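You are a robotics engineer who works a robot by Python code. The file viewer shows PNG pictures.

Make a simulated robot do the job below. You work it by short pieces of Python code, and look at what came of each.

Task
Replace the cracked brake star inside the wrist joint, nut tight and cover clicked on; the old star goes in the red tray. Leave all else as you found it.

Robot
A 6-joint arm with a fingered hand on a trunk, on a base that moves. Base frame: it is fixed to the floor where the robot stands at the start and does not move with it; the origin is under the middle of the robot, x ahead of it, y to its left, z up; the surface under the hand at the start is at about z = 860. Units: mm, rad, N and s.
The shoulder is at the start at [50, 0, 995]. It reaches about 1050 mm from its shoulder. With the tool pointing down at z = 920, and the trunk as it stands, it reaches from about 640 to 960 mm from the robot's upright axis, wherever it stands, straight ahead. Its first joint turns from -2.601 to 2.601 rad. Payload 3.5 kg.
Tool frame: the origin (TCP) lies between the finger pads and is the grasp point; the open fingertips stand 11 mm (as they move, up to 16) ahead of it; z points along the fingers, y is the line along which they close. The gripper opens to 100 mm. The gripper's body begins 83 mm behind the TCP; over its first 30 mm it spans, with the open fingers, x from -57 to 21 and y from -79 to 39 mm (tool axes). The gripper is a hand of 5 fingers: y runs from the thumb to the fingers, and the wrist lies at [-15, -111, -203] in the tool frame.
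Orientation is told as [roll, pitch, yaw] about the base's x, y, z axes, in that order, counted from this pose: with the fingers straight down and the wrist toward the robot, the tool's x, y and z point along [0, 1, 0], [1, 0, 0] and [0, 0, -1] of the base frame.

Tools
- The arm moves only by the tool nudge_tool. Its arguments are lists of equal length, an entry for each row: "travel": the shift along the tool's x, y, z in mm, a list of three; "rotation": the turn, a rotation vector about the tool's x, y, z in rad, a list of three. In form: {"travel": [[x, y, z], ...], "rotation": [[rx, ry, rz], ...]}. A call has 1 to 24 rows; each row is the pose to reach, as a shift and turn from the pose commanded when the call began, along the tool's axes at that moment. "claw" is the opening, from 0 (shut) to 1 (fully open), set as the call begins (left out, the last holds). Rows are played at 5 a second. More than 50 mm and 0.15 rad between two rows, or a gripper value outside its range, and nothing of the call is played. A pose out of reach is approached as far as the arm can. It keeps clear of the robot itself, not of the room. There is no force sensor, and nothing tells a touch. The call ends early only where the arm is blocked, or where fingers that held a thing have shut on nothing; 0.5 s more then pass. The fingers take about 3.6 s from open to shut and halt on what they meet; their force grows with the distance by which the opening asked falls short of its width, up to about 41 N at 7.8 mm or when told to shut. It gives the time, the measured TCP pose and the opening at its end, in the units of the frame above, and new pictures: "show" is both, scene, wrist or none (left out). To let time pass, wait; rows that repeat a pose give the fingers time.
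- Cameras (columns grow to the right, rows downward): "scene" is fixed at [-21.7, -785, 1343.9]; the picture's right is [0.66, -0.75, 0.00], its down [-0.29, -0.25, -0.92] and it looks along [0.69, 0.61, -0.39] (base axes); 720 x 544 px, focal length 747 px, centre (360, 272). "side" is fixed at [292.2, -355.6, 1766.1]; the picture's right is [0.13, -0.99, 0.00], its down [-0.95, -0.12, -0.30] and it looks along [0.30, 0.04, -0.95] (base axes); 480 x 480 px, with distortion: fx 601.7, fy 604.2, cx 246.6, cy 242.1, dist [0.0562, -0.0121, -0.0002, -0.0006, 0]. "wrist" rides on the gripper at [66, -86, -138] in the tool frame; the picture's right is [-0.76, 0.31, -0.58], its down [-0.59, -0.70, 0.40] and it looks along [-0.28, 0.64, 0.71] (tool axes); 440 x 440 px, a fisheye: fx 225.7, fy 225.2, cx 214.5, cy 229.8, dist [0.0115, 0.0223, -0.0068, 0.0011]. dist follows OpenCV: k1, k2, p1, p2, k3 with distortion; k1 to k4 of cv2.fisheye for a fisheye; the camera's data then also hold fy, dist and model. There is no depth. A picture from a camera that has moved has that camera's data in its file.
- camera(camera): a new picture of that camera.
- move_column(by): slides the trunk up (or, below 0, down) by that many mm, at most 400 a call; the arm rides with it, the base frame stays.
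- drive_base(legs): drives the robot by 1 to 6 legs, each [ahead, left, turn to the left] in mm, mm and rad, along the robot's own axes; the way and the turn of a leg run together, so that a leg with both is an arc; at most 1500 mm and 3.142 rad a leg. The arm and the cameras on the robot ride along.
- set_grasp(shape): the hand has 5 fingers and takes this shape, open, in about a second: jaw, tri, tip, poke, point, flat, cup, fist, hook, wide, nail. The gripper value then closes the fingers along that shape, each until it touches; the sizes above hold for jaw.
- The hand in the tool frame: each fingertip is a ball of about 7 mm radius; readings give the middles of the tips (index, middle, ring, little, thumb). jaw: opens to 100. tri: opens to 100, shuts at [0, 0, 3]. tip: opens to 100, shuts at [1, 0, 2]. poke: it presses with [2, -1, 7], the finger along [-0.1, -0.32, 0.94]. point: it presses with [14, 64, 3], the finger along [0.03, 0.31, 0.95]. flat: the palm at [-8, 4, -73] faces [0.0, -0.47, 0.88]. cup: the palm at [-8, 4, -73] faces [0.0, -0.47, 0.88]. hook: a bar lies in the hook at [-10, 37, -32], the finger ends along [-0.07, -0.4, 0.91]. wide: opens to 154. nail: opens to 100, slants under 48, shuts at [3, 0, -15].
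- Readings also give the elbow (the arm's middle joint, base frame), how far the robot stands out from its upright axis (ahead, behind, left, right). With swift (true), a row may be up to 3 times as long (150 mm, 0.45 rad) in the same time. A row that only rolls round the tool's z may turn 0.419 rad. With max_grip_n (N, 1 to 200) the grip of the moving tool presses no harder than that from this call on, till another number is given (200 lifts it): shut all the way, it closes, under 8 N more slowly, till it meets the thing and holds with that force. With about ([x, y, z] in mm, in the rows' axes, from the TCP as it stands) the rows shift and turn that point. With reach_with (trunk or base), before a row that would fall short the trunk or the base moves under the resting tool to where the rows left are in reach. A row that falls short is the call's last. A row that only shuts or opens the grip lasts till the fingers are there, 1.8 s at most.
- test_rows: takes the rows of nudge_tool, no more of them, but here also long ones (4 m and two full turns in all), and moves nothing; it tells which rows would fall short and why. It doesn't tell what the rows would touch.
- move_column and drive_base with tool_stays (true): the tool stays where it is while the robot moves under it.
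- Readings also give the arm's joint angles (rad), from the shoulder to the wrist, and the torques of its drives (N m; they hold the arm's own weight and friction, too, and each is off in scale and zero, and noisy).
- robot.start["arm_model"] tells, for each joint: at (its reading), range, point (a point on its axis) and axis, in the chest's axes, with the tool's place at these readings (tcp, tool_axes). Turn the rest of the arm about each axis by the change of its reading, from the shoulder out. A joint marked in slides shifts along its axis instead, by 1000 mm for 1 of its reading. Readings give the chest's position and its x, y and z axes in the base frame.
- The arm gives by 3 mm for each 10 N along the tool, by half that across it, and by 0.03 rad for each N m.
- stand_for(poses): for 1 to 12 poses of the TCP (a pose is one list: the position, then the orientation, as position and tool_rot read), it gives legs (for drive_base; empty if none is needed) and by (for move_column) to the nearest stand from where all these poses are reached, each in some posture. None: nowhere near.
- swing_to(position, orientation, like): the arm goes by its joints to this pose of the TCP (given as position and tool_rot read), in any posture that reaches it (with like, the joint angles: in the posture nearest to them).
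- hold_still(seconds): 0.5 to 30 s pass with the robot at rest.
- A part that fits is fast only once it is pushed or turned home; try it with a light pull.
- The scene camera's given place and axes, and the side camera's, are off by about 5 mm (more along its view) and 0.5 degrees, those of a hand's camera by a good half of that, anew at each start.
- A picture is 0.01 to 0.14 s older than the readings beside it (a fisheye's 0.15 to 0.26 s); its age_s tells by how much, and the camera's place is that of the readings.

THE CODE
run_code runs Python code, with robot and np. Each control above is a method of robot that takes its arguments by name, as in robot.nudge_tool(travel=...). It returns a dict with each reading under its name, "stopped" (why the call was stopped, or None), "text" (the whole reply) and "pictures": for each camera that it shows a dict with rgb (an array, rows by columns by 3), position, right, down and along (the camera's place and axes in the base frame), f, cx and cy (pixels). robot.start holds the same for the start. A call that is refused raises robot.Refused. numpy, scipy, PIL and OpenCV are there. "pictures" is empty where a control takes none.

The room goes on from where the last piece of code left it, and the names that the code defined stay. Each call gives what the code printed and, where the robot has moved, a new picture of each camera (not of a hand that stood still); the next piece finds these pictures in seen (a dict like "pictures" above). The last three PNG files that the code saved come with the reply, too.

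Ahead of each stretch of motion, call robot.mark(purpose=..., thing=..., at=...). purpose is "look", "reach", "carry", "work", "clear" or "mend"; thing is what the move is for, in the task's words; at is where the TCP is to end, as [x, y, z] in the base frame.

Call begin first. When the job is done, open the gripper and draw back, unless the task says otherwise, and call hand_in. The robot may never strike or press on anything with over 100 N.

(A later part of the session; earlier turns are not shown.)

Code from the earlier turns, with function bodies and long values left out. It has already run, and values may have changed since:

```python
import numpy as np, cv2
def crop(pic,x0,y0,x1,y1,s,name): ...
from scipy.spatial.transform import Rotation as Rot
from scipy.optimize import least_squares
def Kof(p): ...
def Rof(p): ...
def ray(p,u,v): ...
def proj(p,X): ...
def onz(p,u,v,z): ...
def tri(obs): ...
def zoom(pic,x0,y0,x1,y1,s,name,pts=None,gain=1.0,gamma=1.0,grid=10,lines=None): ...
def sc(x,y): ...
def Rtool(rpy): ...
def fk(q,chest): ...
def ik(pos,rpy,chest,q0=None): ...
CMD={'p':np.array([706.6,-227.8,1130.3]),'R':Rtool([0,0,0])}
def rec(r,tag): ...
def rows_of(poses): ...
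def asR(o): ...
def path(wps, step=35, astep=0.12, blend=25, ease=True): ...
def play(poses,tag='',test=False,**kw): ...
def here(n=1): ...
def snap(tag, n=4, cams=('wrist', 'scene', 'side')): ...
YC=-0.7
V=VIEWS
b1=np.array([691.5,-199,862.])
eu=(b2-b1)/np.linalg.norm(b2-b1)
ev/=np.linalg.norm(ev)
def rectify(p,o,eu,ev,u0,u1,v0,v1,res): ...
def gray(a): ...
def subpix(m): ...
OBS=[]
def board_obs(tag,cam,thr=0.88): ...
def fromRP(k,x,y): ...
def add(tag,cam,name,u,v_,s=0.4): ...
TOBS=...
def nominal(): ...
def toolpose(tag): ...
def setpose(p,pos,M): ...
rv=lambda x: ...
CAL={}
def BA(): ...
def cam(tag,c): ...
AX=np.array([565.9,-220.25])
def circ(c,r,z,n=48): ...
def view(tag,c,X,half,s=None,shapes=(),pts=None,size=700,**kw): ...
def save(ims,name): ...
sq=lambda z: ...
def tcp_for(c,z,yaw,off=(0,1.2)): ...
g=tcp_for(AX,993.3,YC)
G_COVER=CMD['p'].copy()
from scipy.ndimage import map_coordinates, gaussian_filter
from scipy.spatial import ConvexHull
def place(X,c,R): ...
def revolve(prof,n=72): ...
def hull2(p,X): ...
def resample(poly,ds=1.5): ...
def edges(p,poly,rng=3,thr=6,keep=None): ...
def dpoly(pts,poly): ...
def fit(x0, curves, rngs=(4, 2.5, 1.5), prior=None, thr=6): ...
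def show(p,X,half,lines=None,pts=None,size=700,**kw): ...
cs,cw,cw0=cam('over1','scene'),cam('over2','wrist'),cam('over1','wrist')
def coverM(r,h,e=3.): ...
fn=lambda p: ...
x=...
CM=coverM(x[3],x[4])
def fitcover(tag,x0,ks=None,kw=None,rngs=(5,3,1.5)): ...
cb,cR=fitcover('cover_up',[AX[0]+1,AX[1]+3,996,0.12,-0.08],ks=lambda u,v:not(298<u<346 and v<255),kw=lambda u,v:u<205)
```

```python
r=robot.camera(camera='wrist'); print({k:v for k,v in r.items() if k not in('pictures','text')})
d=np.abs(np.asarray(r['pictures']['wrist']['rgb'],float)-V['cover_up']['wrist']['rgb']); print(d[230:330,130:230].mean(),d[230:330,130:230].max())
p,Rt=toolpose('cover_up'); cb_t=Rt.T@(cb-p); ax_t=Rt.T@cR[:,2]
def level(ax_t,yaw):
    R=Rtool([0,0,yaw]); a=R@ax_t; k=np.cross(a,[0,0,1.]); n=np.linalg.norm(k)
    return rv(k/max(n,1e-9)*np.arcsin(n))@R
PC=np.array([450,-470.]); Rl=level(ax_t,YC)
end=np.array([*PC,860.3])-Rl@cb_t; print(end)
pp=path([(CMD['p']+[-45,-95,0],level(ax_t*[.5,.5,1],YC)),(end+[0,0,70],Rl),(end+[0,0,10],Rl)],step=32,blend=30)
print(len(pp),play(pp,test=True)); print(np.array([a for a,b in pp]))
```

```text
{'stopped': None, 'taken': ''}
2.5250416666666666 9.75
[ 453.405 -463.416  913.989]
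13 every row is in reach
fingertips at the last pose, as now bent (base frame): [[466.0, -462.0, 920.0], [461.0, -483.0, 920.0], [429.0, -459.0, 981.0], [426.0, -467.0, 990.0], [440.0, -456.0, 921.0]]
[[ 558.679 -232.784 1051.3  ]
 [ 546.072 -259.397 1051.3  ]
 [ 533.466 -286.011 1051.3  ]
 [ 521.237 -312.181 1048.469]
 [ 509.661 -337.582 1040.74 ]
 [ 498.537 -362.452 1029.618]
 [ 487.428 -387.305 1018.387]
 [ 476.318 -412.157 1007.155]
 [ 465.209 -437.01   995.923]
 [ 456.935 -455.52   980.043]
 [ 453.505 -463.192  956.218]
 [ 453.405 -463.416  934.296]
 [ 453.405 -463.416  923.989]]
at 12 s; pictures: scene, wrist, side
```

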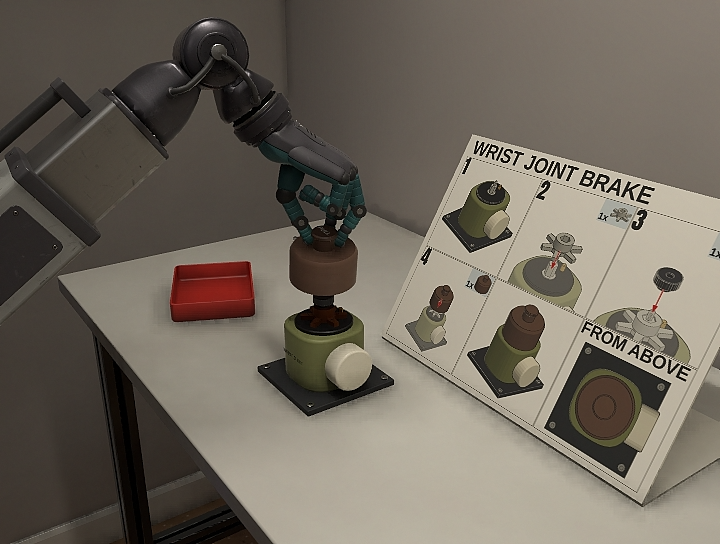

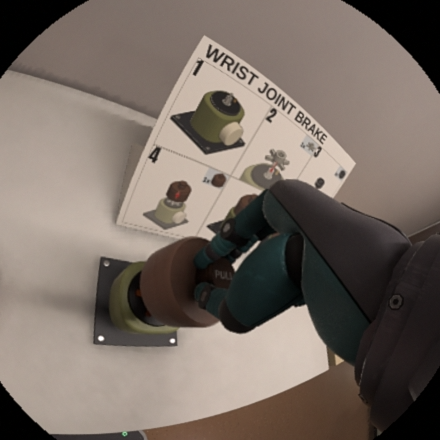

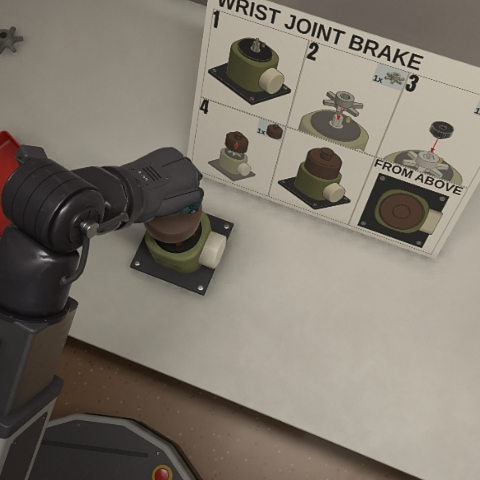

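```python
robot.mark(purpose='carry',thing='cover',at=end.tolist())
r=play(pp,'cover to table')
v=snap('cover_low')
p,Rt=toolpose('cover_low')
cb,cR=fitcover('cover_low',[*(p+Rt@cb_t),0,0],kw=lambda u,v:u<205)
```

```text
6 cover to table t 15.5 stopped None 
  cmd [ 453.405 -463.416  923.989] [-0.167 -0.031 -0.697] 
  pos [454.0, -462.2, 925.1] [-0.162, -0.032, -0.699] d [0.595 1.216 1.111] w 9.7 
  tips [[9.2, 8.8, 3.2], [-9.4, 16.5, 4.6], [-23.4, -19.9, -56.0], [-31.7, -17.6, -62.9], [1.8, -15.4, 0.8]] 
  q [0.852, 1.958, 0.0, 0.054, -0.033, -1.265, -0.208] tq [-2.65, 15.42, -0.22, 10.58, 0.17, 0.95, 0.05] chest [-0.3, 0.2, 921.0]
fit [ 450.723 -469.125  869.702   -0.019    0.007] n [171, 123] med 0.34858539126286225
in tool: bottom [ 1.648  0.398 55.439] axis [-0.142  0.024 -0.99 ] knob [-5.741  1.661  3.982]
at 16 s; pictures: scene, wrist, side, a.png
```

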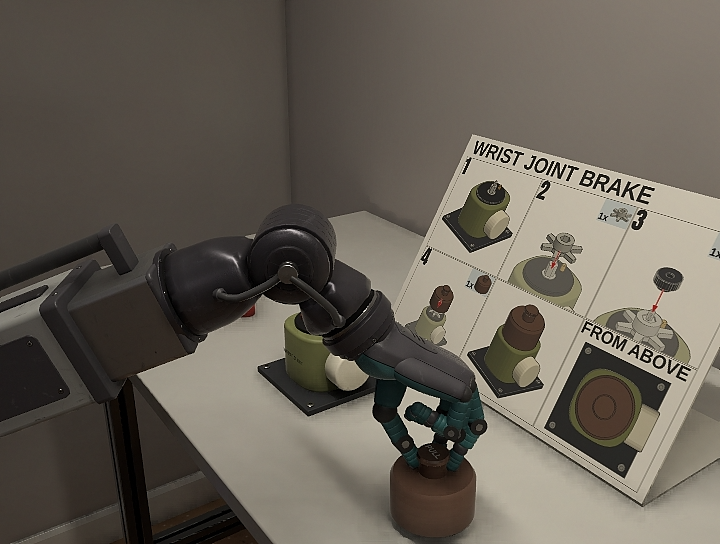

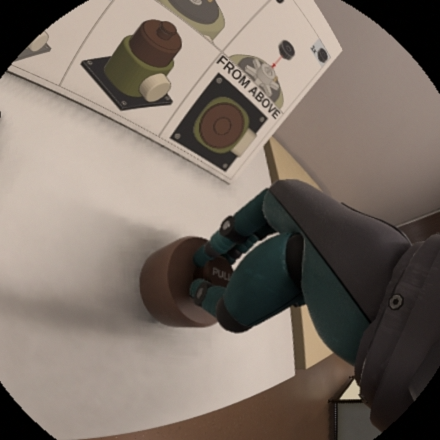

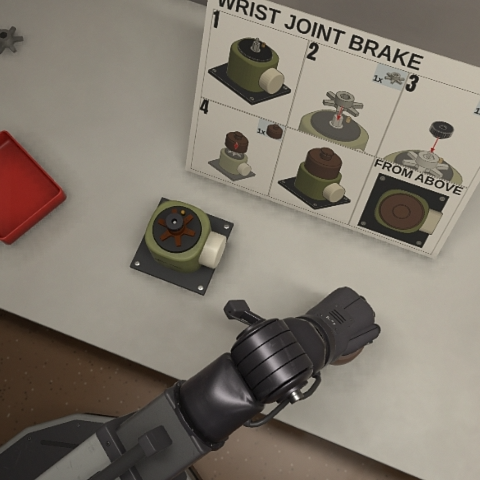

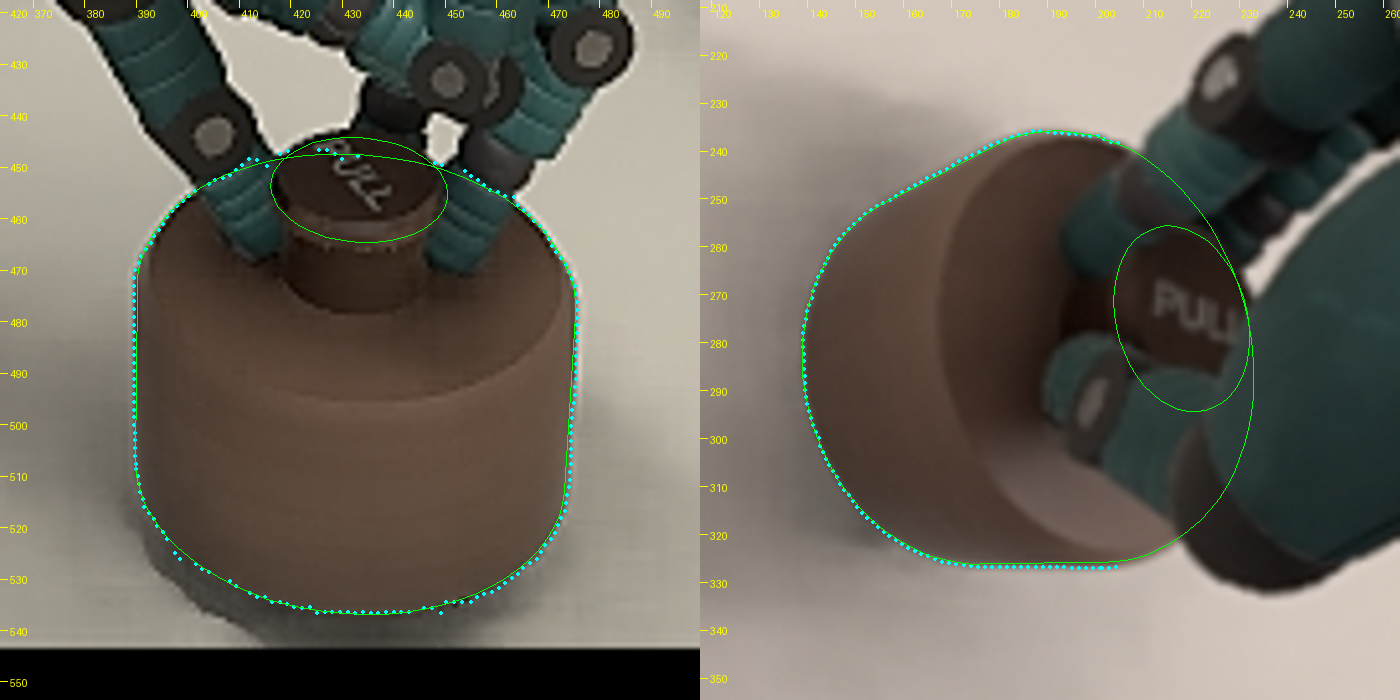

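```python
p0=CMD['p'].copy()
r=play([(p0+[0,0,-dz],CMD['R']) for dz in (4,7.5,9.8)],'cover down')
robot.mark(purpose='clear',thing='cover',at=(CMD['p']+[0,0,50]).tolist())
r=play(here(1),'release cover',claw=0.48)
v=snap('cover_rel',n=8)
save([view('cover_rel','side',[*AX,955],50,size=1100,gamma=0.6)],'a.png')
```

```text
7 cover down t 16.4 stopped None 
  cmd [ 453.405 -463.416  914.189] [-0.167 -0.031 -0.697] 
  pos [453.1, -463.8, 913.8] [-0.162, -0.032, -0.699] d [-0.305 -0.384 -0.389] w 9.7 
  tips [[9.2, 8.8, 3.2], [-9.4, 16.5, 4.6], [-23.4, -19.9, -56.0], [-31.7, -17.6, -62.9], [1.8, -15.4, 0.8]] 
  q [0.853, 1.941, 0.0, 0.052, -0.033, -1.248, -0.209] tq [-2.55, 14.83, -0.65, 9.84, 0.22, 0.79, 0.03] chest [-0.3, 0.2, 921.1]
8 release cover t 18.2 stopped None 
  cmd [ 453.405 -463.416  914.189] [-0.167 -0.031 -0.697] 
  pos [452.7, -462.7, 914.8] [-0.164, -0.03, -0.699] d [-0.705  0.716  0.611] w 50.0 
  tips [[8.6, 30.3, 3.8], [-8.3, 32.0, 4.0], [-24.1, -16.9, -42.0], [-34.6, -15.4, -48.6], [0.5, -31.6, 2.8]] 
  q [0.853, 1.943, 0.0, 0.052, -0.033, -1.251, -0.208] tq [-2.3, 13.42, -0.49, 7.96, 0.08, 0.3, -0.01] chest [-0.4, 0.3, 921.1]
at 18 s; pictures: scene, wrist, side, a.png
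```

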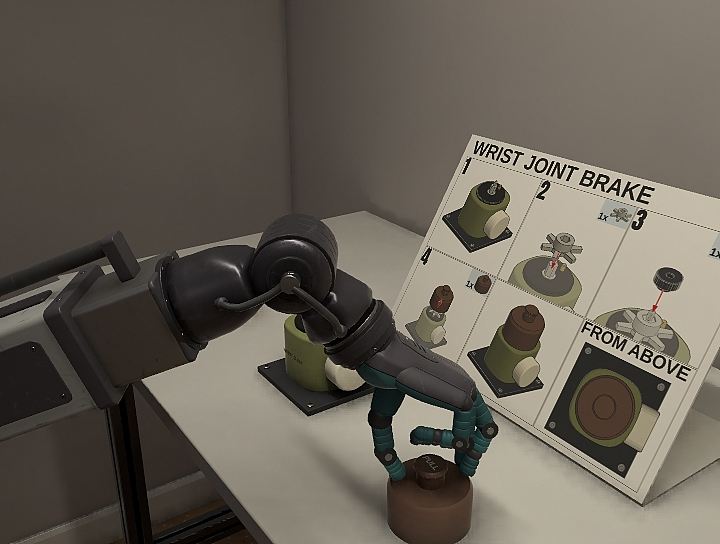

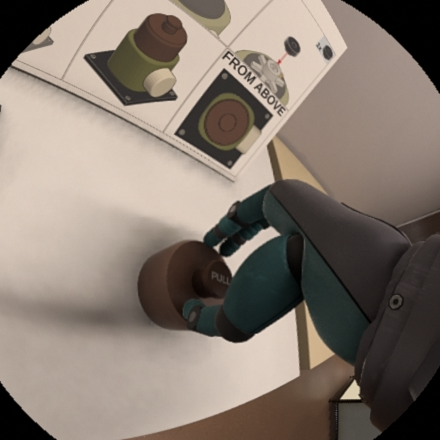

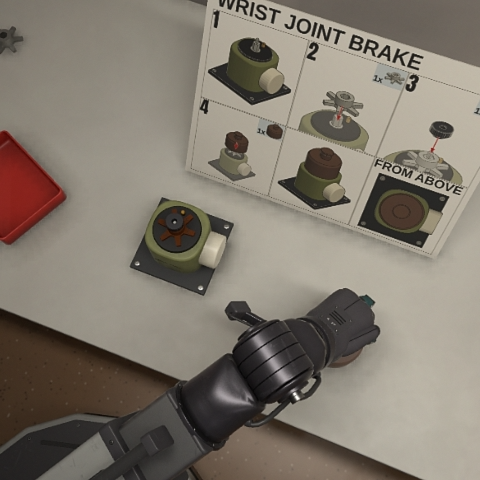

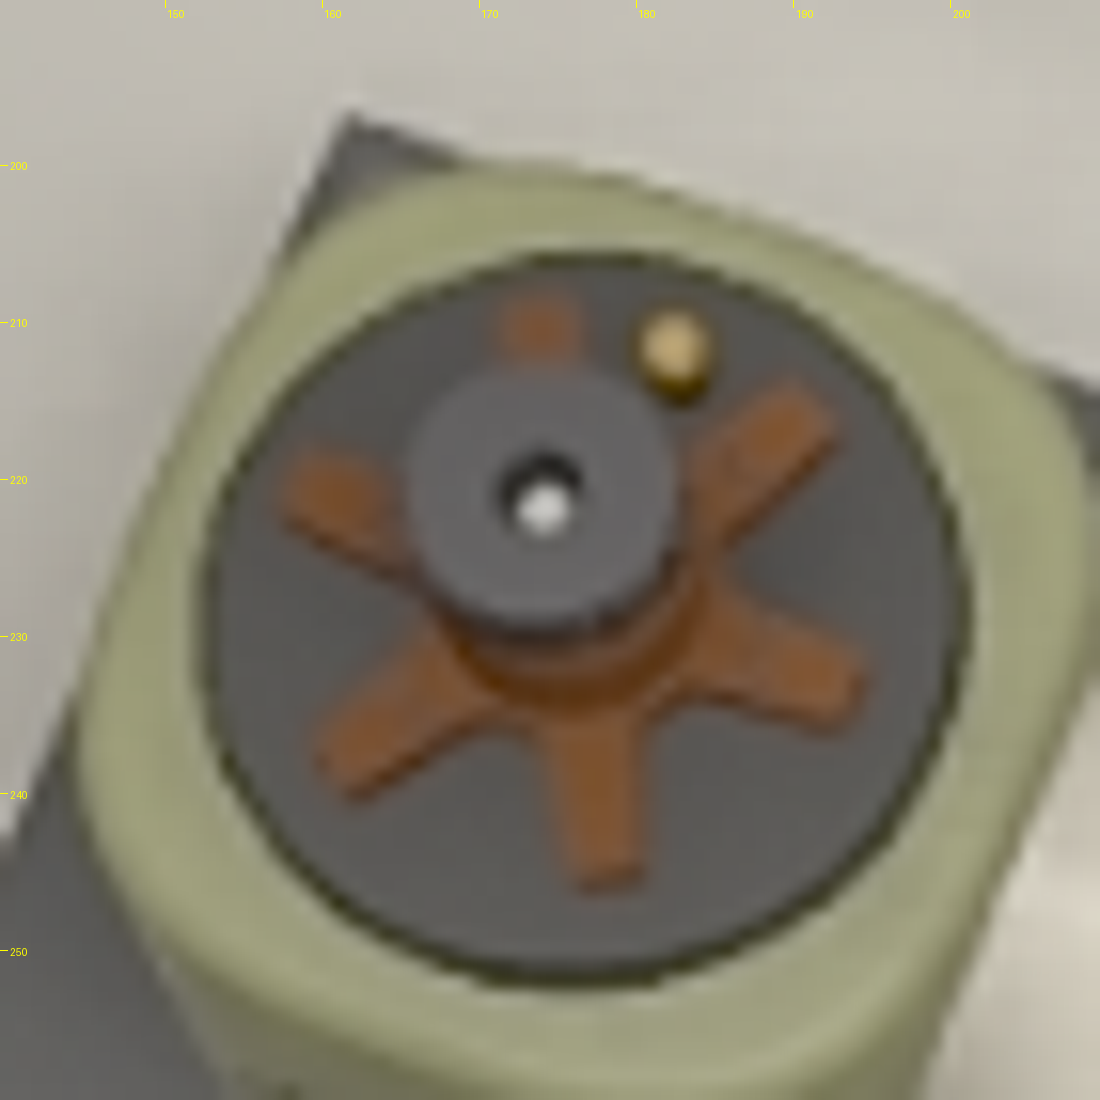

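```python
Y0=-1.8
p0=CMD['p'].copy(); h=tcp_for(AX,1008,Y0)
pp=path([(p0+[0,0,55],CMD['R']),([500,-370,1025],[-0.06,0,-1.15]),(h+[-5,-12,14],Y0+0.08),(h,Y0)],step=36,astep=0.13,blend=25)
print(len(pp),play(pp,test=True))
robot.mark(purpose='reach',thing='nut',at=tcp_for(AX,972,Y0).tolist())
r=play(pp,'over nut')
v=snap('over_nut')
save([view('over_nut','scene',[*AX,965],50,gamma=0.6),view('over_nut','wrist',[*AX,965],50,gamma=0.6)],'a.png')
```

```text
12 every row is in reach
fingertips at the last pose, as now bent (base frame): [[568.0, -251.0, 1003.0], [552.0, -248.0, 1003.0], [547.0, -197.0, 1049.0], [537.0, -195.0, 1056.0], [574.0, -187.0, 1004.0]]
9 over nut t 21.0 stopped None 
  cmd [ 566.173 -219.081 1008.   ] [ 0.   0.  -1.8] 
  pos [566.2, -217.1, 1006.7] [0.0, -0.004, -1.805] d [ 0.027  1.981 -1.3  ] w 49.8 
  tips [[8.6, 30.3, 3.8], [-7.2, 31.0, 3.4], [-23.8, -15.9, -40.6], [-34.6, -15.4, -48.6], [0.1, -32.7, 2.9]] 
  q [0.195, 2.061, 0.0, 0.131, -0.719, -1.977, 1.285] tq [-2.45, 15.8, -0.44, 13.22, -0.46, 0.28, -0.01] chest [0.1, 0.7, 921.0]
at 21 s; pictures: scene, wrist, side, a.png
```

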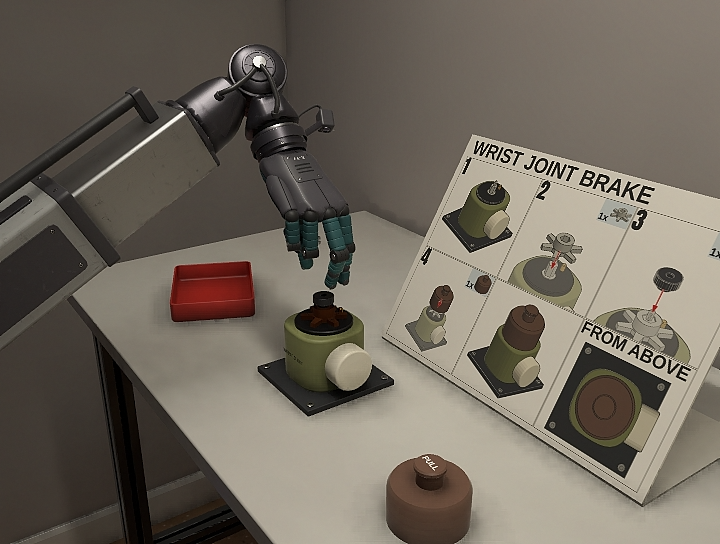

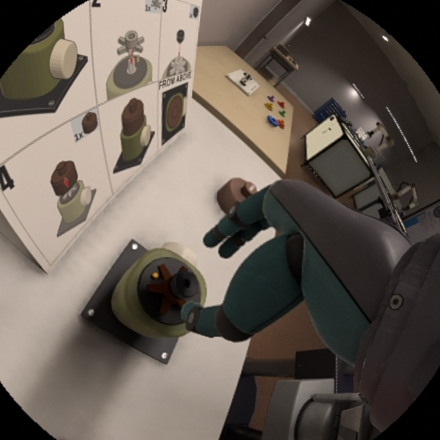

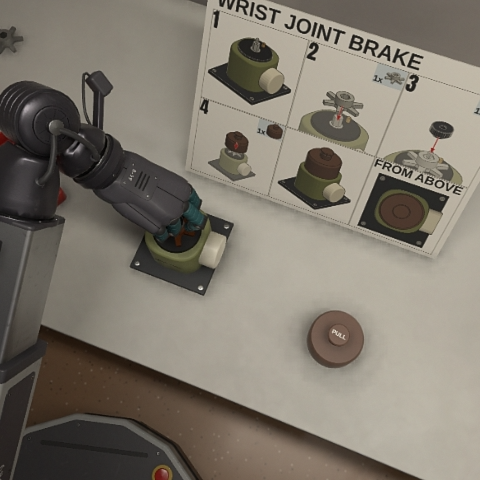

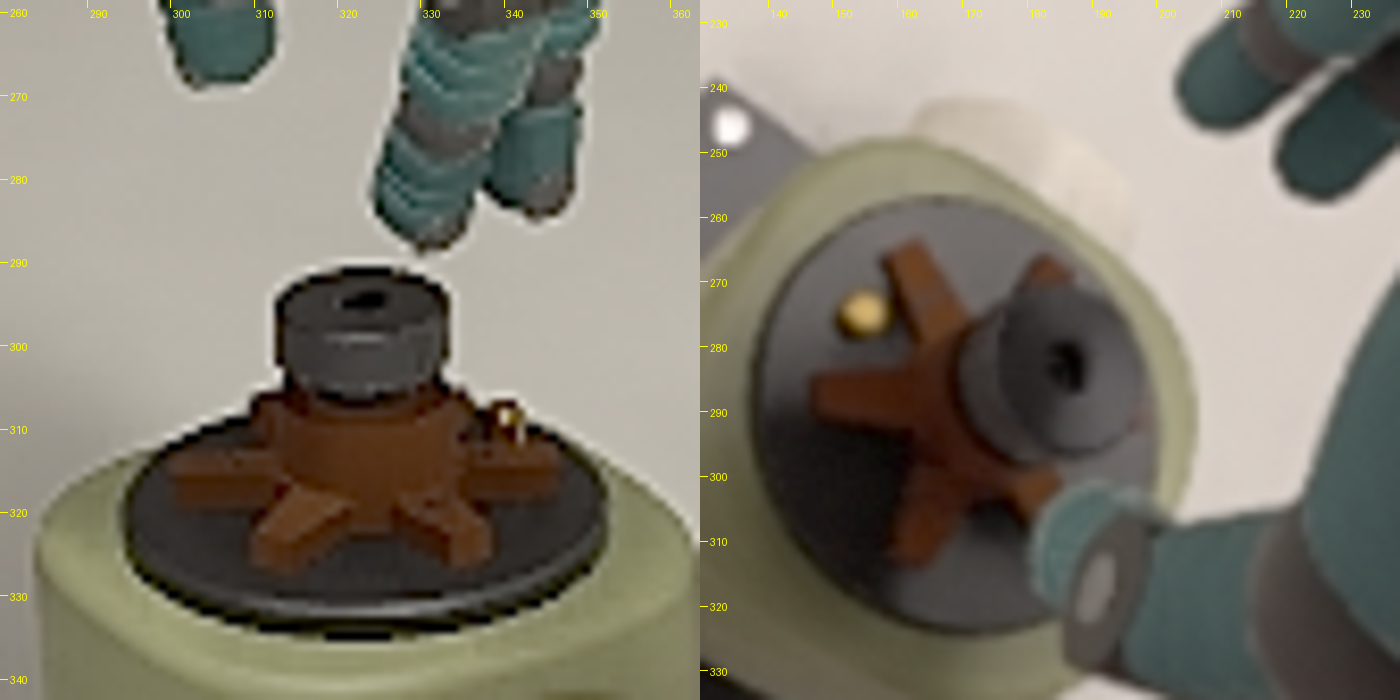

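```python
def screw_obs(tag,names=('sA','sB','sC','sD')):
    p=cam(tag,'wrist'); g=gray(p['rgb']); got=[]
    for n in names:
        u,v_=proj(p,CAL['X'][n])[0]; x0,y0=int(round(u))-5,int(round(v_))-5
        if x0<0 or y0<0 or x0>428 or y0>428: continue
        w=g[y0:y0+11,x0:x0+11]; yy,xx=np.mgrid[y0:y0+11,x0:x0+11]; m=np.hypot(xx-u,yy-v_)<4.6
        if w[m].max()<215: continue
        k=np.clip(w-(0.5*w[m].max()+0.5*w[m].min()),0,None)*m
        uu,vv=(k*xx).sum()/k.sum(),(k*yy).sum()/k.sum(); add(tag,'wrist',n,uu,vv,0.3); got.append((n,round(uu-u,1),round(vv-v_,1)))
    return got
for t in ('cover_grip','cover_up','cover_low','over_nut'): print(t,board_obs(t,'wrist'),screw_obs(t))
TOBS+=[('over_nut','wrist',0,210.0,239.6),('over_nut','wrist',1,225.1,250.7),('over_nut','scene',1,330.4,282.2),('over_nut','scene',0,342.8,278.3),('over_nut','scene',4,305.3,262.3)]
BA()
```

```text
cover_grip 18 [('sA', np.float64(-0.7), np.float64(0.9)), ('sB', np.float64(-0.5), np.float64(0.8))]
cover_up 18 [('sA', np.float64(-0.6), np.float64(0.0)), ('sB', np.float64(-0.4), np.float64(0.1))]
cover_low 11 []
over_nut 14 [('sA', np.float64(-2.4), np.float64(1.7)), ('sC', np.float64(-0.7), np.float64(2.7))]
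cams [[ 9.012  2.797 -1.634 -0.186 -3.383  3.014]
 [ 2.538 -1.254 -4.311 -9.652  2.386 -0.018]
 [ 0.19   0.087 -1.328 -2.53  -1.475  1.264]] 
sd [[1.532 1.889 1.726 1.944 2.138 1.691]
 [1.994 2.001 1.324 2.266 2.171 1.668]
 [0.433 0.382 0.5   1.354 1.531 1.385]]
{('over2', 'side'): np.float64(0.1), ('over2', 'scene'): np.float64(0.13), ('start', 'wrist'): np.float64(0.13), ('over1', 'wrist'): np.float64(0.08), ('over2', 'wrist'): np.float64(0.13), ('cover_grip', 'wrist'): np.float64(0.09), ('cover_up', 'wrist'): np.float64(0.07), ('cover_low', 'wrist'): np.float64(0.07), ('over_nut', 'wrist'): np.float64(0.27), ('over2', 'wrist', 0): array([0.3, 0.9]), ('over2', 'wrist', 1): array([-0.7,  0.3]), ('over2', 'scene', 1): array([0.7, 1.4]), ('over2', 'scene', 4): array([ 0.3, -0.1]), ('over_nut', 'wrist', 0): array([0.2, 1.5]), ('over_nut', 'wrist', 1): array([-0.7, -0. ]), ('over_nut', 'scene', 1): array([ 0.9, -2. ]), ('over_nut', 'scene', 0): array([-0.4, -1.1]), ('over_nut', 'scene', 4): array([ 1.6, -0.7])}
knob [ 566.449 -218.72   999.563] [0.408 0.451 0.739]
sA [ 528.278 -154.537  870.486] [0.418 0.408 0.688]
sB [ 502.639 -256.548  870.529] [0.417 0.471 0.676]
sC [ 605.31  -282.182  870.547] [0.466 0.485 0.685]
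sD [ 630.37  -179.688  870.538] [0.54  0.536 0.702]
star [897.753 144.868 878.379] [2.36  2.406 2.279]
centre [ 566.649 -218.239  870.525]
at 21 s; pictures: none, as the robot has not moved
```

```python
X=CAL['X']; AX=(np.mean([X[n] for n in('sA','sB','sC','sD')],0)[:2]+X['knob'][:2])/2; print(AX)
def starP(R=28.,w0=4.2,w1=3.1,rh=12.):
    out=[]
    for k in range(6):
        a=k*np.pi/3; c,s=np.cos(a),np.sin(a); x0=np.sqrt(rh**2-w0**2)
        for x,y in((x0,-w0),(R,-w1),(R,w1),(x0,w0)): out.append((c*x-s*y,s*x+c*y,0))
    return np.array(out+out[:1])
cs,cw,cd=cam('over_nut','scene'),cam('over_nut','wrist'),cam('cover_rel','side')
fn=lambda p:(lambda x:proj(p,place(starP(x[4],x[5],x[6]),x[:3],rv([0,0,x[3]]))))
print([np.degrees(np.arctan2(*(onz(cd,u,v_,948)[:2]-AX)[::-1]))%60 for u,v_ in[(178.2,245),(194,233),(191.4,215),(173.8,208),(158.4,219.7),(160.6,238.8)]])
xs,E=fit([*AX,948,np.radians(14),28,4.2,3.1],[(cd,fn(cd),lambda u,v:np.hypot(u-174.5,v-223)>12),(cw,fn(cw),lambda u,v:u<167)],rngs=(2,1.2))
print(np.degrees(xs[3]))
sh=[place(starP(*xs[4:]),xs[:3],rv([0,0,xs[3]])),circ(AX,12,975),circ(AX,12,964),circ(AX,12,959),circ(AX,34,942)]
save([view('over_nut','scene',[*AX,960],40,gamma=0.6,shapes=sh),view('over_nut','wrist',[*AX,960],40,gamma=0.6,shapes=sh)],'a.png')
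save([view('over_nut','scene',[*AX,962],25,gamma=0.5),view('cover_up','scene',[*AX,962],25,gamma=0.5)],'b.png')
print('plate angle',np.degrees(np.arctan2(*(X['sD']-X['sA'])[1::-1])))
```

```text
[ 566.549 -218.479]
[np.float64(15.775728324551665), np.float64(19.799675913906626), np.float64(19.27744773217492), np.float64(15.654104629069156), np.float64(12.320277475103097), np.float64(15.333644501660302)]
fit [ 567.37  -217.894  949.364    0.284   27.697    4.901    3.119] n [78, 50] med 0.18084219537505325
16.269230746237458
plate angle -13.839794750324591
at 21 s; pictures: a.png, b.png
```

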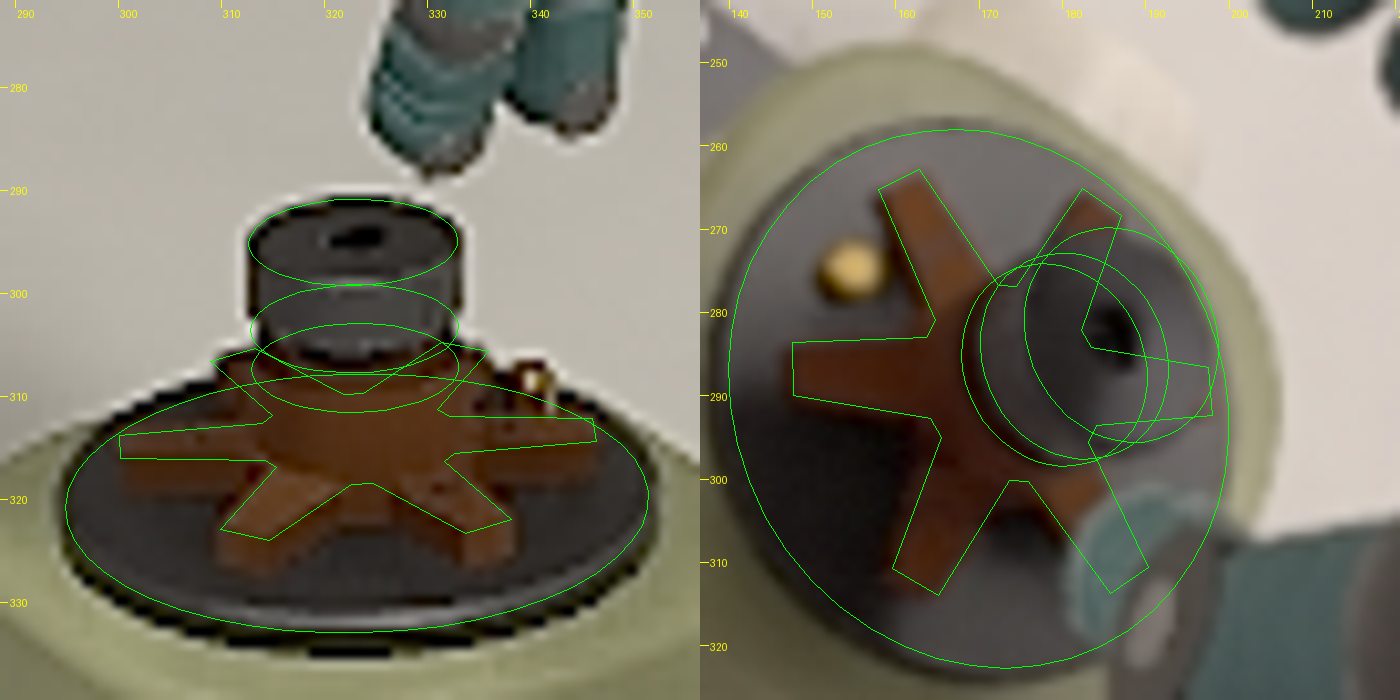

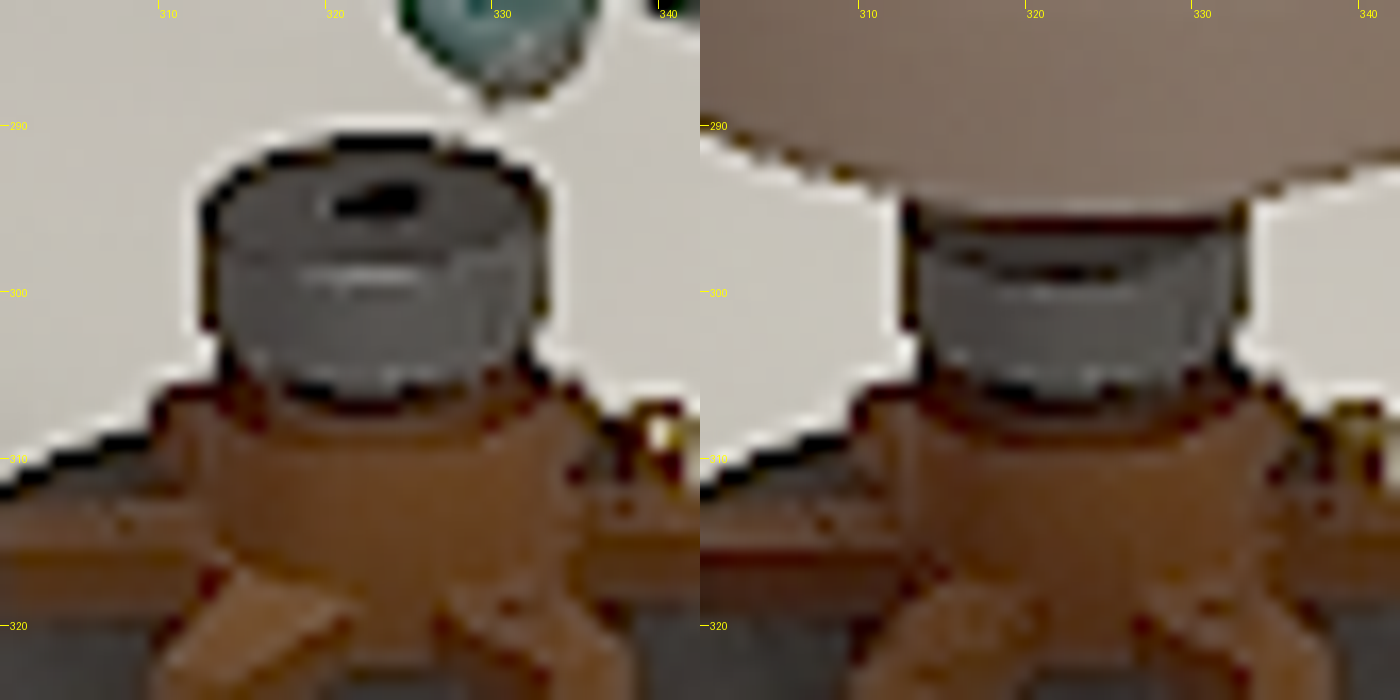

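```python
def resid(th=0.5):
    bad=[]
    for o in OBS:
        if o[2] in CAL['X']:
            e=proj(cam(o[0],o[1]),CAL['X'][o[2]])[0]-o[3:5]
            if np.linalg.norm(e)>th: print(o[:3],e); bad.append(o)
    return bad
bad=resid()
for t in CAL['T']:
    p,R=CAL['T'][t]; r=V[t]['r']; p1,R1=toolpose(t)
    print(t,'BA-meas',p-p1,Rot.from_matrix(R@R1.T).as_rotvec()*1e3,' BA-cmd',p-V[t]['cp'],Rot.from_matrix(R@V[t]['cR'].T).as_rotvec()*1e3)
```

```text
('over2', 'scene', 'knob') [-0.008  0.501]
('over2', 'wrist', 'knob') [ 0.56  -0.296]
('over_nut', 'wrist', 'sA') [1.309 0.304]
cover_grip BA-meas [ 0.593 -0.294 -0.121] [ 0.853 -0.242 -0.336]  BA-cmd [ 1.124  0.514 -1.729] [-1.91   2.02  -3.683]
cover_low BA-meas [-0.135  0.012 -0.334] [0.069 1.084 0.074]  BA-cmd [0.13  1.242 0.231] [ 3.351 -2.509 -1.026]
cover_up BA-meas [-0.258 -0.001  0.128] [-0.448 -0.163 -0.469]  BA-cmd [ 1.266  0.542 -1.376] [-1.045  0.3   -3.534]
over1 BA-meas [-0.827  0.108 -0.8  ] [ 1.011  2.213 -1.171]  BA-cmd [-0.239  1.008  0.297] [ 0.384  2.595 -3.927]
over2 BA-meas [0.057 0.323 0.416] [-0.286 -0.119  0.384]  BA-cmd [0.465 0.951 1.416] [-0.991  0.23  -2.783]
over_nut BA-meas [-0.097 -0.222  2.748] [-1.705 -0.337  6.357]  BA-cmd [0.271 1.699 1.711] [-5.369  0.847  1.212]
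start BA-meas [ 0.551  0.061 -0.179] [-0.239 -1.537 -0.82 ]  BA-cmd [-0.116  0.134  0.099] [-0.146 -2.75  -0.883]
at 21 s; pictures: none, as the robot has not moved
```

```python
OBS[:]=[o for o in OBS if not(o[0]=='over_nut' and o[2]=='sA')]
tN,RN=nominal(); print(tN)
for t in V:
    r=V[t]['r']; w=V[t]['wrist']; R=Rtool(r['tool_rot']); pf,Rf=fk(r['joint angles'],r['chest position'])
    print(t,'cam-tcp',w['position']-R@tN-r['position'],Rot.from_matrix(Rof(w).T@RN@R.T).as_rotvec()*1e3,'fk-read',pf-r['position'],Rot.from_matrix(Rf@R.T).as_rotvec()*1e3,r['robot x, y, heading'])
w2=robot.camera(camera='wrist')['pictures']['wrist']; print(w2['position'],V['over_nut']['wrist']['position'])
print(cv2.phaseCorrelate(gray(w2['rgb'])[20:260,0:190].astype(float),gray(V['over_nut']['wrist']['rgb'])[20:260,0:190].astype(float)))
BA()
for t in CAL['T']:
    p,R=CAL['T'][t]; r=V[t]['r']; p1,R1=toolpose(t)
    print(t,'BA-meas',p-p1,Rot.from_matrix(R@R1.T).as_rotvec()*1e3,' BA-cmd',p-V[t]['cp'],Rot.from_matrix(R@V[t]['cR'].T).as_rotvec()*1e3)
```

```text
[  65.888  -86.233 -138.266]
start cam-tcp [-1.128  0.35  -0.745] [-2.719 -0.636 -0.193] fk-read [ 1.969  0.082 -2.561] [-0.681  1.773 -0.719] [-0.3, -1.2, -0.002]
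over1 cam-tcp [0.502 0.878 0.3  ] [ 0.416 -0.795  0.73 ] fk-read [ 1.463  0.613 -1.589] [ 0.65  -0.231  2.254] [-0.3, -1.2, -0.002]
over2 cam-tcp [-0.598 -0.822 -1.2  ] [ 0.175 -0.89  -0.5  ] fk-read [ 1.28   0.031 -1.499] [1.358 1.639 2.253] [-0.3, -1.2, -0.002]
cover_grip cam-tcp [-0.777 -1.033  0.833] [-1.416  0.974 -1.041] fk-read [ 0.67  -0.277  0.185] [2.306 0.86  1.637] [-0.3, -1.2, -0.002]
cover_up cam-tcp [ 0.602 -0.422  0.6  ] [ 0.499 -0.546 -0.192] fk-read [ 1.215  0.224 -0.4  ] [1.676 1.687 2.902] [-0.3, -1.2, -0.002]
cover_low cam-tcp [-1.032  0.004 -1.605] [0.81  0.048 1.079] fk-read [ 0.433  0.775 -1.544] [0.019 1.412 1.35 ] [-0.3, -1.2, -0.002]
cover_rel cam-tcp [ 1.214 -0.527  1.09 ] [ 2.563 -0.839  0.401] fk-read [1.774 0.302 0.568] [ 0.91  -0.615  0.841] [-0.3, -1.2, -0.002]
over_nut cam-tcp [ 1.071 -0.226  0.78 ] [ 0.697  0.84  -0.43 ] fk-read [ 2.115  0.651 -0.493] [-0.496  1.259  1.672] [-0.3, -1.2, -0.002]
[ 651.5 -148.2 1145.4] [ 651.5 -148.2 1145.4]
((-0.009171653673632818, -0.003433582209282804), 0.9901429502562089)
cams [[ 9.128  2.813 -2.119 -0.539 -3.149  2.69 ]
 [ 2.28  -1.402 -4.641 -9.965  2.771 -0.191]
 [ 0.121 -0.051 -1.263 -2.789 -0.76   1.019]] 
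sd [[1.55  1.893 1.746 1.976 2.149 1.703]
 [2.    2.014 1.335 2.284 2.19  1.671]
 [0.438 0.384 0.492 1.402 1.548 1.406]]
{('over2', 'side'): np.float64(0.11), ('over2', 'scene'): np.float64(0.13), ('start', 'wrist'): np.float64(0.15), ('over1', 'wrist'): np.float64(0.07), ('over2', 'wrist'): np.float64(0.13), ('cover_grip', 'wrist'): np.float64(0.08), ('cover_up', 'wrist'): np.float64(0.06), ('cover_low', 'wrist'): np.float64(0.08), ('over_nut', 'wrist'): np.float64(0.18), ('over2', 'wrist', 0): array([0.5, 0.8]), ('over2', 'wrist', 1): array([-0.5,  0.2]), ('over2', 'scene', 1): array([0.7, 1.3]), ('over2', 'scene', 4): array([ 0.4, -0.2]), ('over_nut', 'wrist', 0): array([0.4, 1.4]), ('over_nut', 'wrist', 1): array([-0.5, -0.2]), ('over_nut', 'scene', 1): array([ 1. , -1.5]), ('over_nut', 'scene', 0): array([-0.2, -0.6]), ('over_nut', 'scene', 4): array([ 1.9, -0.2])}
knob [ 566.336 -218.582  999.462] [0.413 0.451 0.733]
sA [ 527.954 -154.255  870.647] [0.424 0.426 0.674]
sB [ 502.543 -256.272  870.597] [0.426 0.474 0.662]
sC [ 605.496 -281.919  870.602] [0.498 0.488 0.67 ]
sD [ 630.212 -179.418  870.631] [0.546 0.538 0.689]
star [897.686 145.179 878.426] [2.366 2.411 2.282]
centre [ 566.551 -217.966  870.619]
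cover_grip BA-meas [ 0.482 -0.284 -0.104] [ 0.866 -0.085 -0.194]  BA-cmd [ 1.014  0.524 -1.713] [-1.898  2.177 -3.54 ]
cover_low BA-meas [-0.138  0.041 -0.411] [0.073 1.306 0.145]  BA-cmd [0.127 1.271 0.154] [ 3.355 -2.288 -0.955]
cover_up BA-meas [-0.361 -0.023  0.15 ] [-0.431 -0.    -0.391]  BA-cmd [ 1.164  0.521 -1.354] [-1.028  0.463 -3.455]
over1 BA-meas [-0.923  0.065 -0.782] [ 0.955  2.373 -1.192]  BA-cmd [-0.335  0.966  0.316] [ 0.328  2.755 -3.948]
over2 BA-meas [-0.016  0.303  0.414] [-0.303  0.01   0.394]  BA-cmd [0.392 0.931 1.415] [-1.008  0.358 -2.773]
over_nut BA-meas [ 0.12  -0.186  1.959] [-2.996 -0.856  4.124]  BA-cmd [0.488 1.735 0.922] [-6.657  0.328 -1.022]
start BA-meas [ 0.591  0.073 -0.139] [-0.291 -1.628 -0.928]  BA-cmd [-0.077  0.146  0.138] [-0.198 -2.84  -0.99 ]
at 21 s; pictures: none, as the robot has not moved
```

```python
def BA(verbose=True,fi=(1.0,1.0,1.0,1.0)):
    tags=sorted({o[0] for o in OBS if o[1]=='wrist'}|{o[0] for o in TOBS}); names=sorted({o[2] for o in OBS if sum(1 for a in OBS if a[2]==o[2])>1})
    tN,RN=nominal(); TP={t:toolpose(t) for t in tags}
    X0=np.array([CAL['X'][n] if n in CAL['X'] else tri([(cam(o[0],o[1]),o[3],o[4]) for o in OBS if o[2]==n])[0] for n in names]); ni={n:i for i,n in enumerate(names)}
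    G={}
    for o in OBS:
        if o[2] in ni: G.setdefault((o[0],o[1]),[]).append(o)
    N0=29; bi=[ni[n] for n in names if n[0]=='B']; en=np.cross(eu,ev); R_={c:Rof(V['start'][c]) for c in('scene','side')}
    def unpack(x):
        C={c:setpose(V['start'][c],V['start'][c]['position']+x[6*i:6*i+3],rv(x[6*i+3:6*i+6])@R_[c]) for i,c in enumerate(('scene','side'))}
        tw=tN+x[12:15]; Rw=rv(x[15:18])@RN; T={}
        I=dict(f=225.7+x[18],fy=225.2+x[19],cx=214.5+x[20],cy=229.8+x[21])
        for i,t in enumerate(tags):
            d=x[N0+6*i:N0+6+6*i]; T[t]=(TP[t][0]+d[:3],rv(d[3:])@TP[t][1])
        return C,tw,Rw,T,X0+x[N0+6*len(tags):].reshape(-1,3),I
    def f(x,parts=False):
        C,tw,Rw,T,X,I=unpack(x); res=[]; pr={}
        cam=lambda t,c: C[c] if c!='wrist' else setpose({**V[t]['wrist'],**I},T[t][0]+T[t][1]@tw,Rw@T[t][1].T)
        for (t,c),L in G.items():
            e=(proj(cam(t,c),X[[ni[o[2]] for o in L]])-[[o[3],o[4]] for o in L]); pr[(t,c)]=float(np.sqrt((e**2).mean()).round(2)); res.append((e/np.array([o[5] for o in L])[:,None]).ravel())
        for t,c,i,u,v_ in TOBS:
            e=proj(cam(t,c),T[t][0]+T[t][1]@np.array(V[t]['r']['fingertips'][i]))[0]-[u,v_]; res.append(e/1.2); pr[(t,c,i)]=e.round(1).tolist()
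        S4=np.array([X[ni[n]] for n in('sA','sB','sC','sD')]); res.append((S4[:,2]-S4[:,2].mean())/0.15)
        an=np.radians(-14+135)+x[25]+np.arange(4)*np.pi/2; res.append(((S4[:,:2]-S4[:,:2].mean(0))-(75+x[26])*np.stack([np.cos(an),np.sin(an)],1)).ravel()/0.15)
        res.append((S4[:,:2].mean(0)-X[ni['knob'],:2])/0.2)
        Bq=X[bi]-b1; res.append((Bq@en-x[22]-x[23]*(Bq@eu)-x[24]*(Bq@ev))/0.1)
        res+= [x[0:3]/4,x[3:6]/0.007,x[6:9]/4,x[9:12]/0.007,x[12:15]/2.5,x[15:18]/0.004,x[18:22]/np.array(fi),x[27:29]]
        for i in range(len(tags)): res+=[x[N0+6*i:N0+3+6*i]/0.5,x[N0+3+6*i:N0+6+6*i]/0.0015]
        return pr if parts else np.concatenate(res)
    x0=np.zeros(N0+6*len(tags)+3*len(names)); s=least_squares(f,x0,loss='soft_l1',f_scale=2.0,x_scale='jac')
    C,tw,Rw,T,X,I=unpack(s.x); CAL.update(C=C,tw=tw,Rw=Rw,T=T,I=I,X={n:X[ni[n]] for n in names})
    sd=np.sqrt(np.diag(np.linalg.inv(s.jac.T@s.jac)))
    print('cost',s.cost,'cams',s.x[:18].reshape(3,6)*[1,1,1,1e3,1e3,1e3],'intr',s.x[18:22],sd[18:22],'plane',s.x[22:27]); 
    if verbose:
        print(f(s.x,True))
        for t in T:
            p,R=T[t]; p1,R1=TP[t]
            print(t,'BA-meas',p-p1,Rot.from_matrix(R@R1.T).as_rotvec()*1e3,' BA-cmd',p-V[t]['cp'],Rot.from_matrix(R@V[t]['cR'].T).as_rotvec()*1e3)
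    for n in names:
        if n[0] not in 'Bs' or n=='star': print(n,X[ni[n]],sd[N0+6*len(tags)+3*ni[n]:][:3])
    print('centre',np.mean([X[ni[n]] for n in('sA','sB','sC','sD')],0))
def cam(tag,c):
    if c!='wrist': q=dict(CAL['C'][c]); q['rgb']=V[tag][c]['rgb']; return q
    p,R=CAL['T'][tag] if tag in CAL['T'] else toolpose(tag)
    return setpose({**V[tag]['wrist'],**CAL.get('I',{})},p+R@CAL['tw'],CAL['Rw']@R.T)
import time; t=time.time(); BA(); print(time.time()-t)
```

```text
cost 52.74434602278609 cams [[ 7.961  2.85  -1.688 -0.474 -4.06   3.48 ]
 [ 2.602 -0.663 -3.612 -9.175  1.787 -0.239]
 [ 0.449  0.037 -1.365 -2.991 -2.249  1.354]] intr [ 0.067 -0.094  0.044 -0.186] [0.469 0.415 0.634 0.655] plane [-0.236 -0.    -0.024  0.001 -0.366]
{('over2', 'side'): 0.11, ('over2', 'scene'): 0.13, ('start', 'wrist'): 0.14, ('over1', 'wrist'): 0.07, ('over2', 'wrist'): 0.11, ('cover_grip', 'wrist'): 0.08, ('cover_up', 'wrist'): 0.06, ('cover_low', 'wrist'): 0.08, ('over_nut', 'wrist'): 0.16, ('over2', 'wrist', 0): [0.4, 1.0], ('over2', 'wrist', 1): [-0.6, 0.3], ('over2', 'scene', 1): [0.8, 1.3], ('over2', 'scene', 4): [0.4, -0.3], ('over_nut', 'wrist', 0): [0.3, 1.6], ('over_nut', 'wrist', 1): [-0.7, 0.0], ('over_nut', 'scene', 1): [1.2, -1.8], ('over_nut', 'scene', 0): [-0.1, -1.0], ('over_nut', 'scene', 4): [1.9, -0.6]}
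cover_grip BA-meas [ 0.568 -0.382 -0.143] [ 0.905 -0.103 -0.34 ]  BA-cmd [ 1.099  0.426 -1.751] [-1.859  2.16  -3.687]
cover_low BA-meas [-0.318 -0.095 -0.402] [ 0.12   1.141 -0.264]  BA-cmd [-0.053  1.135  0.163] [ 3.401 -2.453 -1.364]
cover_up BA-meas [-0.375  0.028  0.161] [-0.527 -0.172 -0.352]  BA-cmd [ 1.149  0.572 -1.344] [-1.124  0.291 -3.416]
over1 BA-meas [-0.94   0.16  -0.892] [ 0.934  1.726 -1.052]  BA-cmd [-0.352  1.06   0.205] [ 0.307  2.108 -3.809]
over2 BA-meas [0.033 0.379 0.439] [-0.393  0.043  0.188]  BA-cmd [0.441 1.006 1.439] [-1.098  0.392 -2.979]
over_nut BA-meas [ 0.081 -0.289  2.442] [-2.307 -0.536  5.442]  BA-cmd [0.449 1.632 1.404] [-5.97   0.648  0.297]
start BA-meas [ 0.761  0.159 -0.234] [-0.396 -1.358 -0.766]  BA-cmd [0.093 0.233 0.043] [-0.303 -2.57  -0.829]
knob [ 566.489 -218.386  999.571] [0.448 0.48  0.822]
star [897.709 144.571 878.506] [2.642 2.733 2.434]
centre [ 566.507 -218.289  870.532]
1.816512107849121
at 21 s; pictures: none, as the robot has not moved
```

```python
AX=np.array([566.5,-218.3]); CMD['p']=CMD['p']+[0.4,1.1,0.3]
OFF=(0,0.8)
g=tcp_for(AX,972.6,Y0,OFF)+[0,-0.5,0]
robot.mark(purpose='reach',thing='nut',at=g.tolist())
r=play(path([(g,Y0)],step=12),'at nut',claw=0.38)
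r=play(here(2),'close nut',claw=0.165,max_grip_n=200)
v=snap('nut_grip')
save([view('nut_grip','scene',[*AX,970],45,gamma=0.6),view('nut_grip','wrist',[*AX,970],45,gamma=0.6)],'a.png')
```

```text
10 at nut t 22.3 stopped None 
  cmd [ 566.682 -218.021  972.6  ] [ 0.   0.  -1.8] 
  pos [566.2, -219.1, 972.1] [0.0, -0.002, -1.801] d [-0.482 -1.079 -0.5  ] w 36.4 
  tips [[9.3, 26.2, 3.6], [-8.7, 26.0, 4.0], [-24.1, -16.7, -41.5], [-33.3, -16.0, -49.1], [-0.4, -27.1, 2.7]] 
  q [0.199, 2.009, 0.0, 0.115, -0.703, -1.936, 1.318] tq [-2.58, 15.15, -0.49, 12.01, -0.53, 0.24, -0.01] chest [0.1, 0.7, 921.0]
11 close nut t 24.0 stopped None 
  cmd [ 566.682 -218.021  972.6  ] [ 0.   0.  -1.8] 
  pos [566.5, -218.3, 970.5] [0.0, -0.003, -1.803] d [-0.182 -0.279 -2.1  ] w 17.2 
  tips [[9.5, 13.7, 4.7], [-10.2, 16.0, 4.1], [-24.2, -19.5, -48.1], [-32.6, -17.8, -59.1], [0.4, -17.0, 2.6]] 
  q [0.199, 2.009, 0.0, 0.115, -0.705, -1.936, 1.318] tq [-4.03, 15.48, -0.54, 11.53, 0.09, 0.0, -0.06] chest [-0.0, 0.4, 921.0]
at 24 s; pictures: scene, wrist, side, a.png
```

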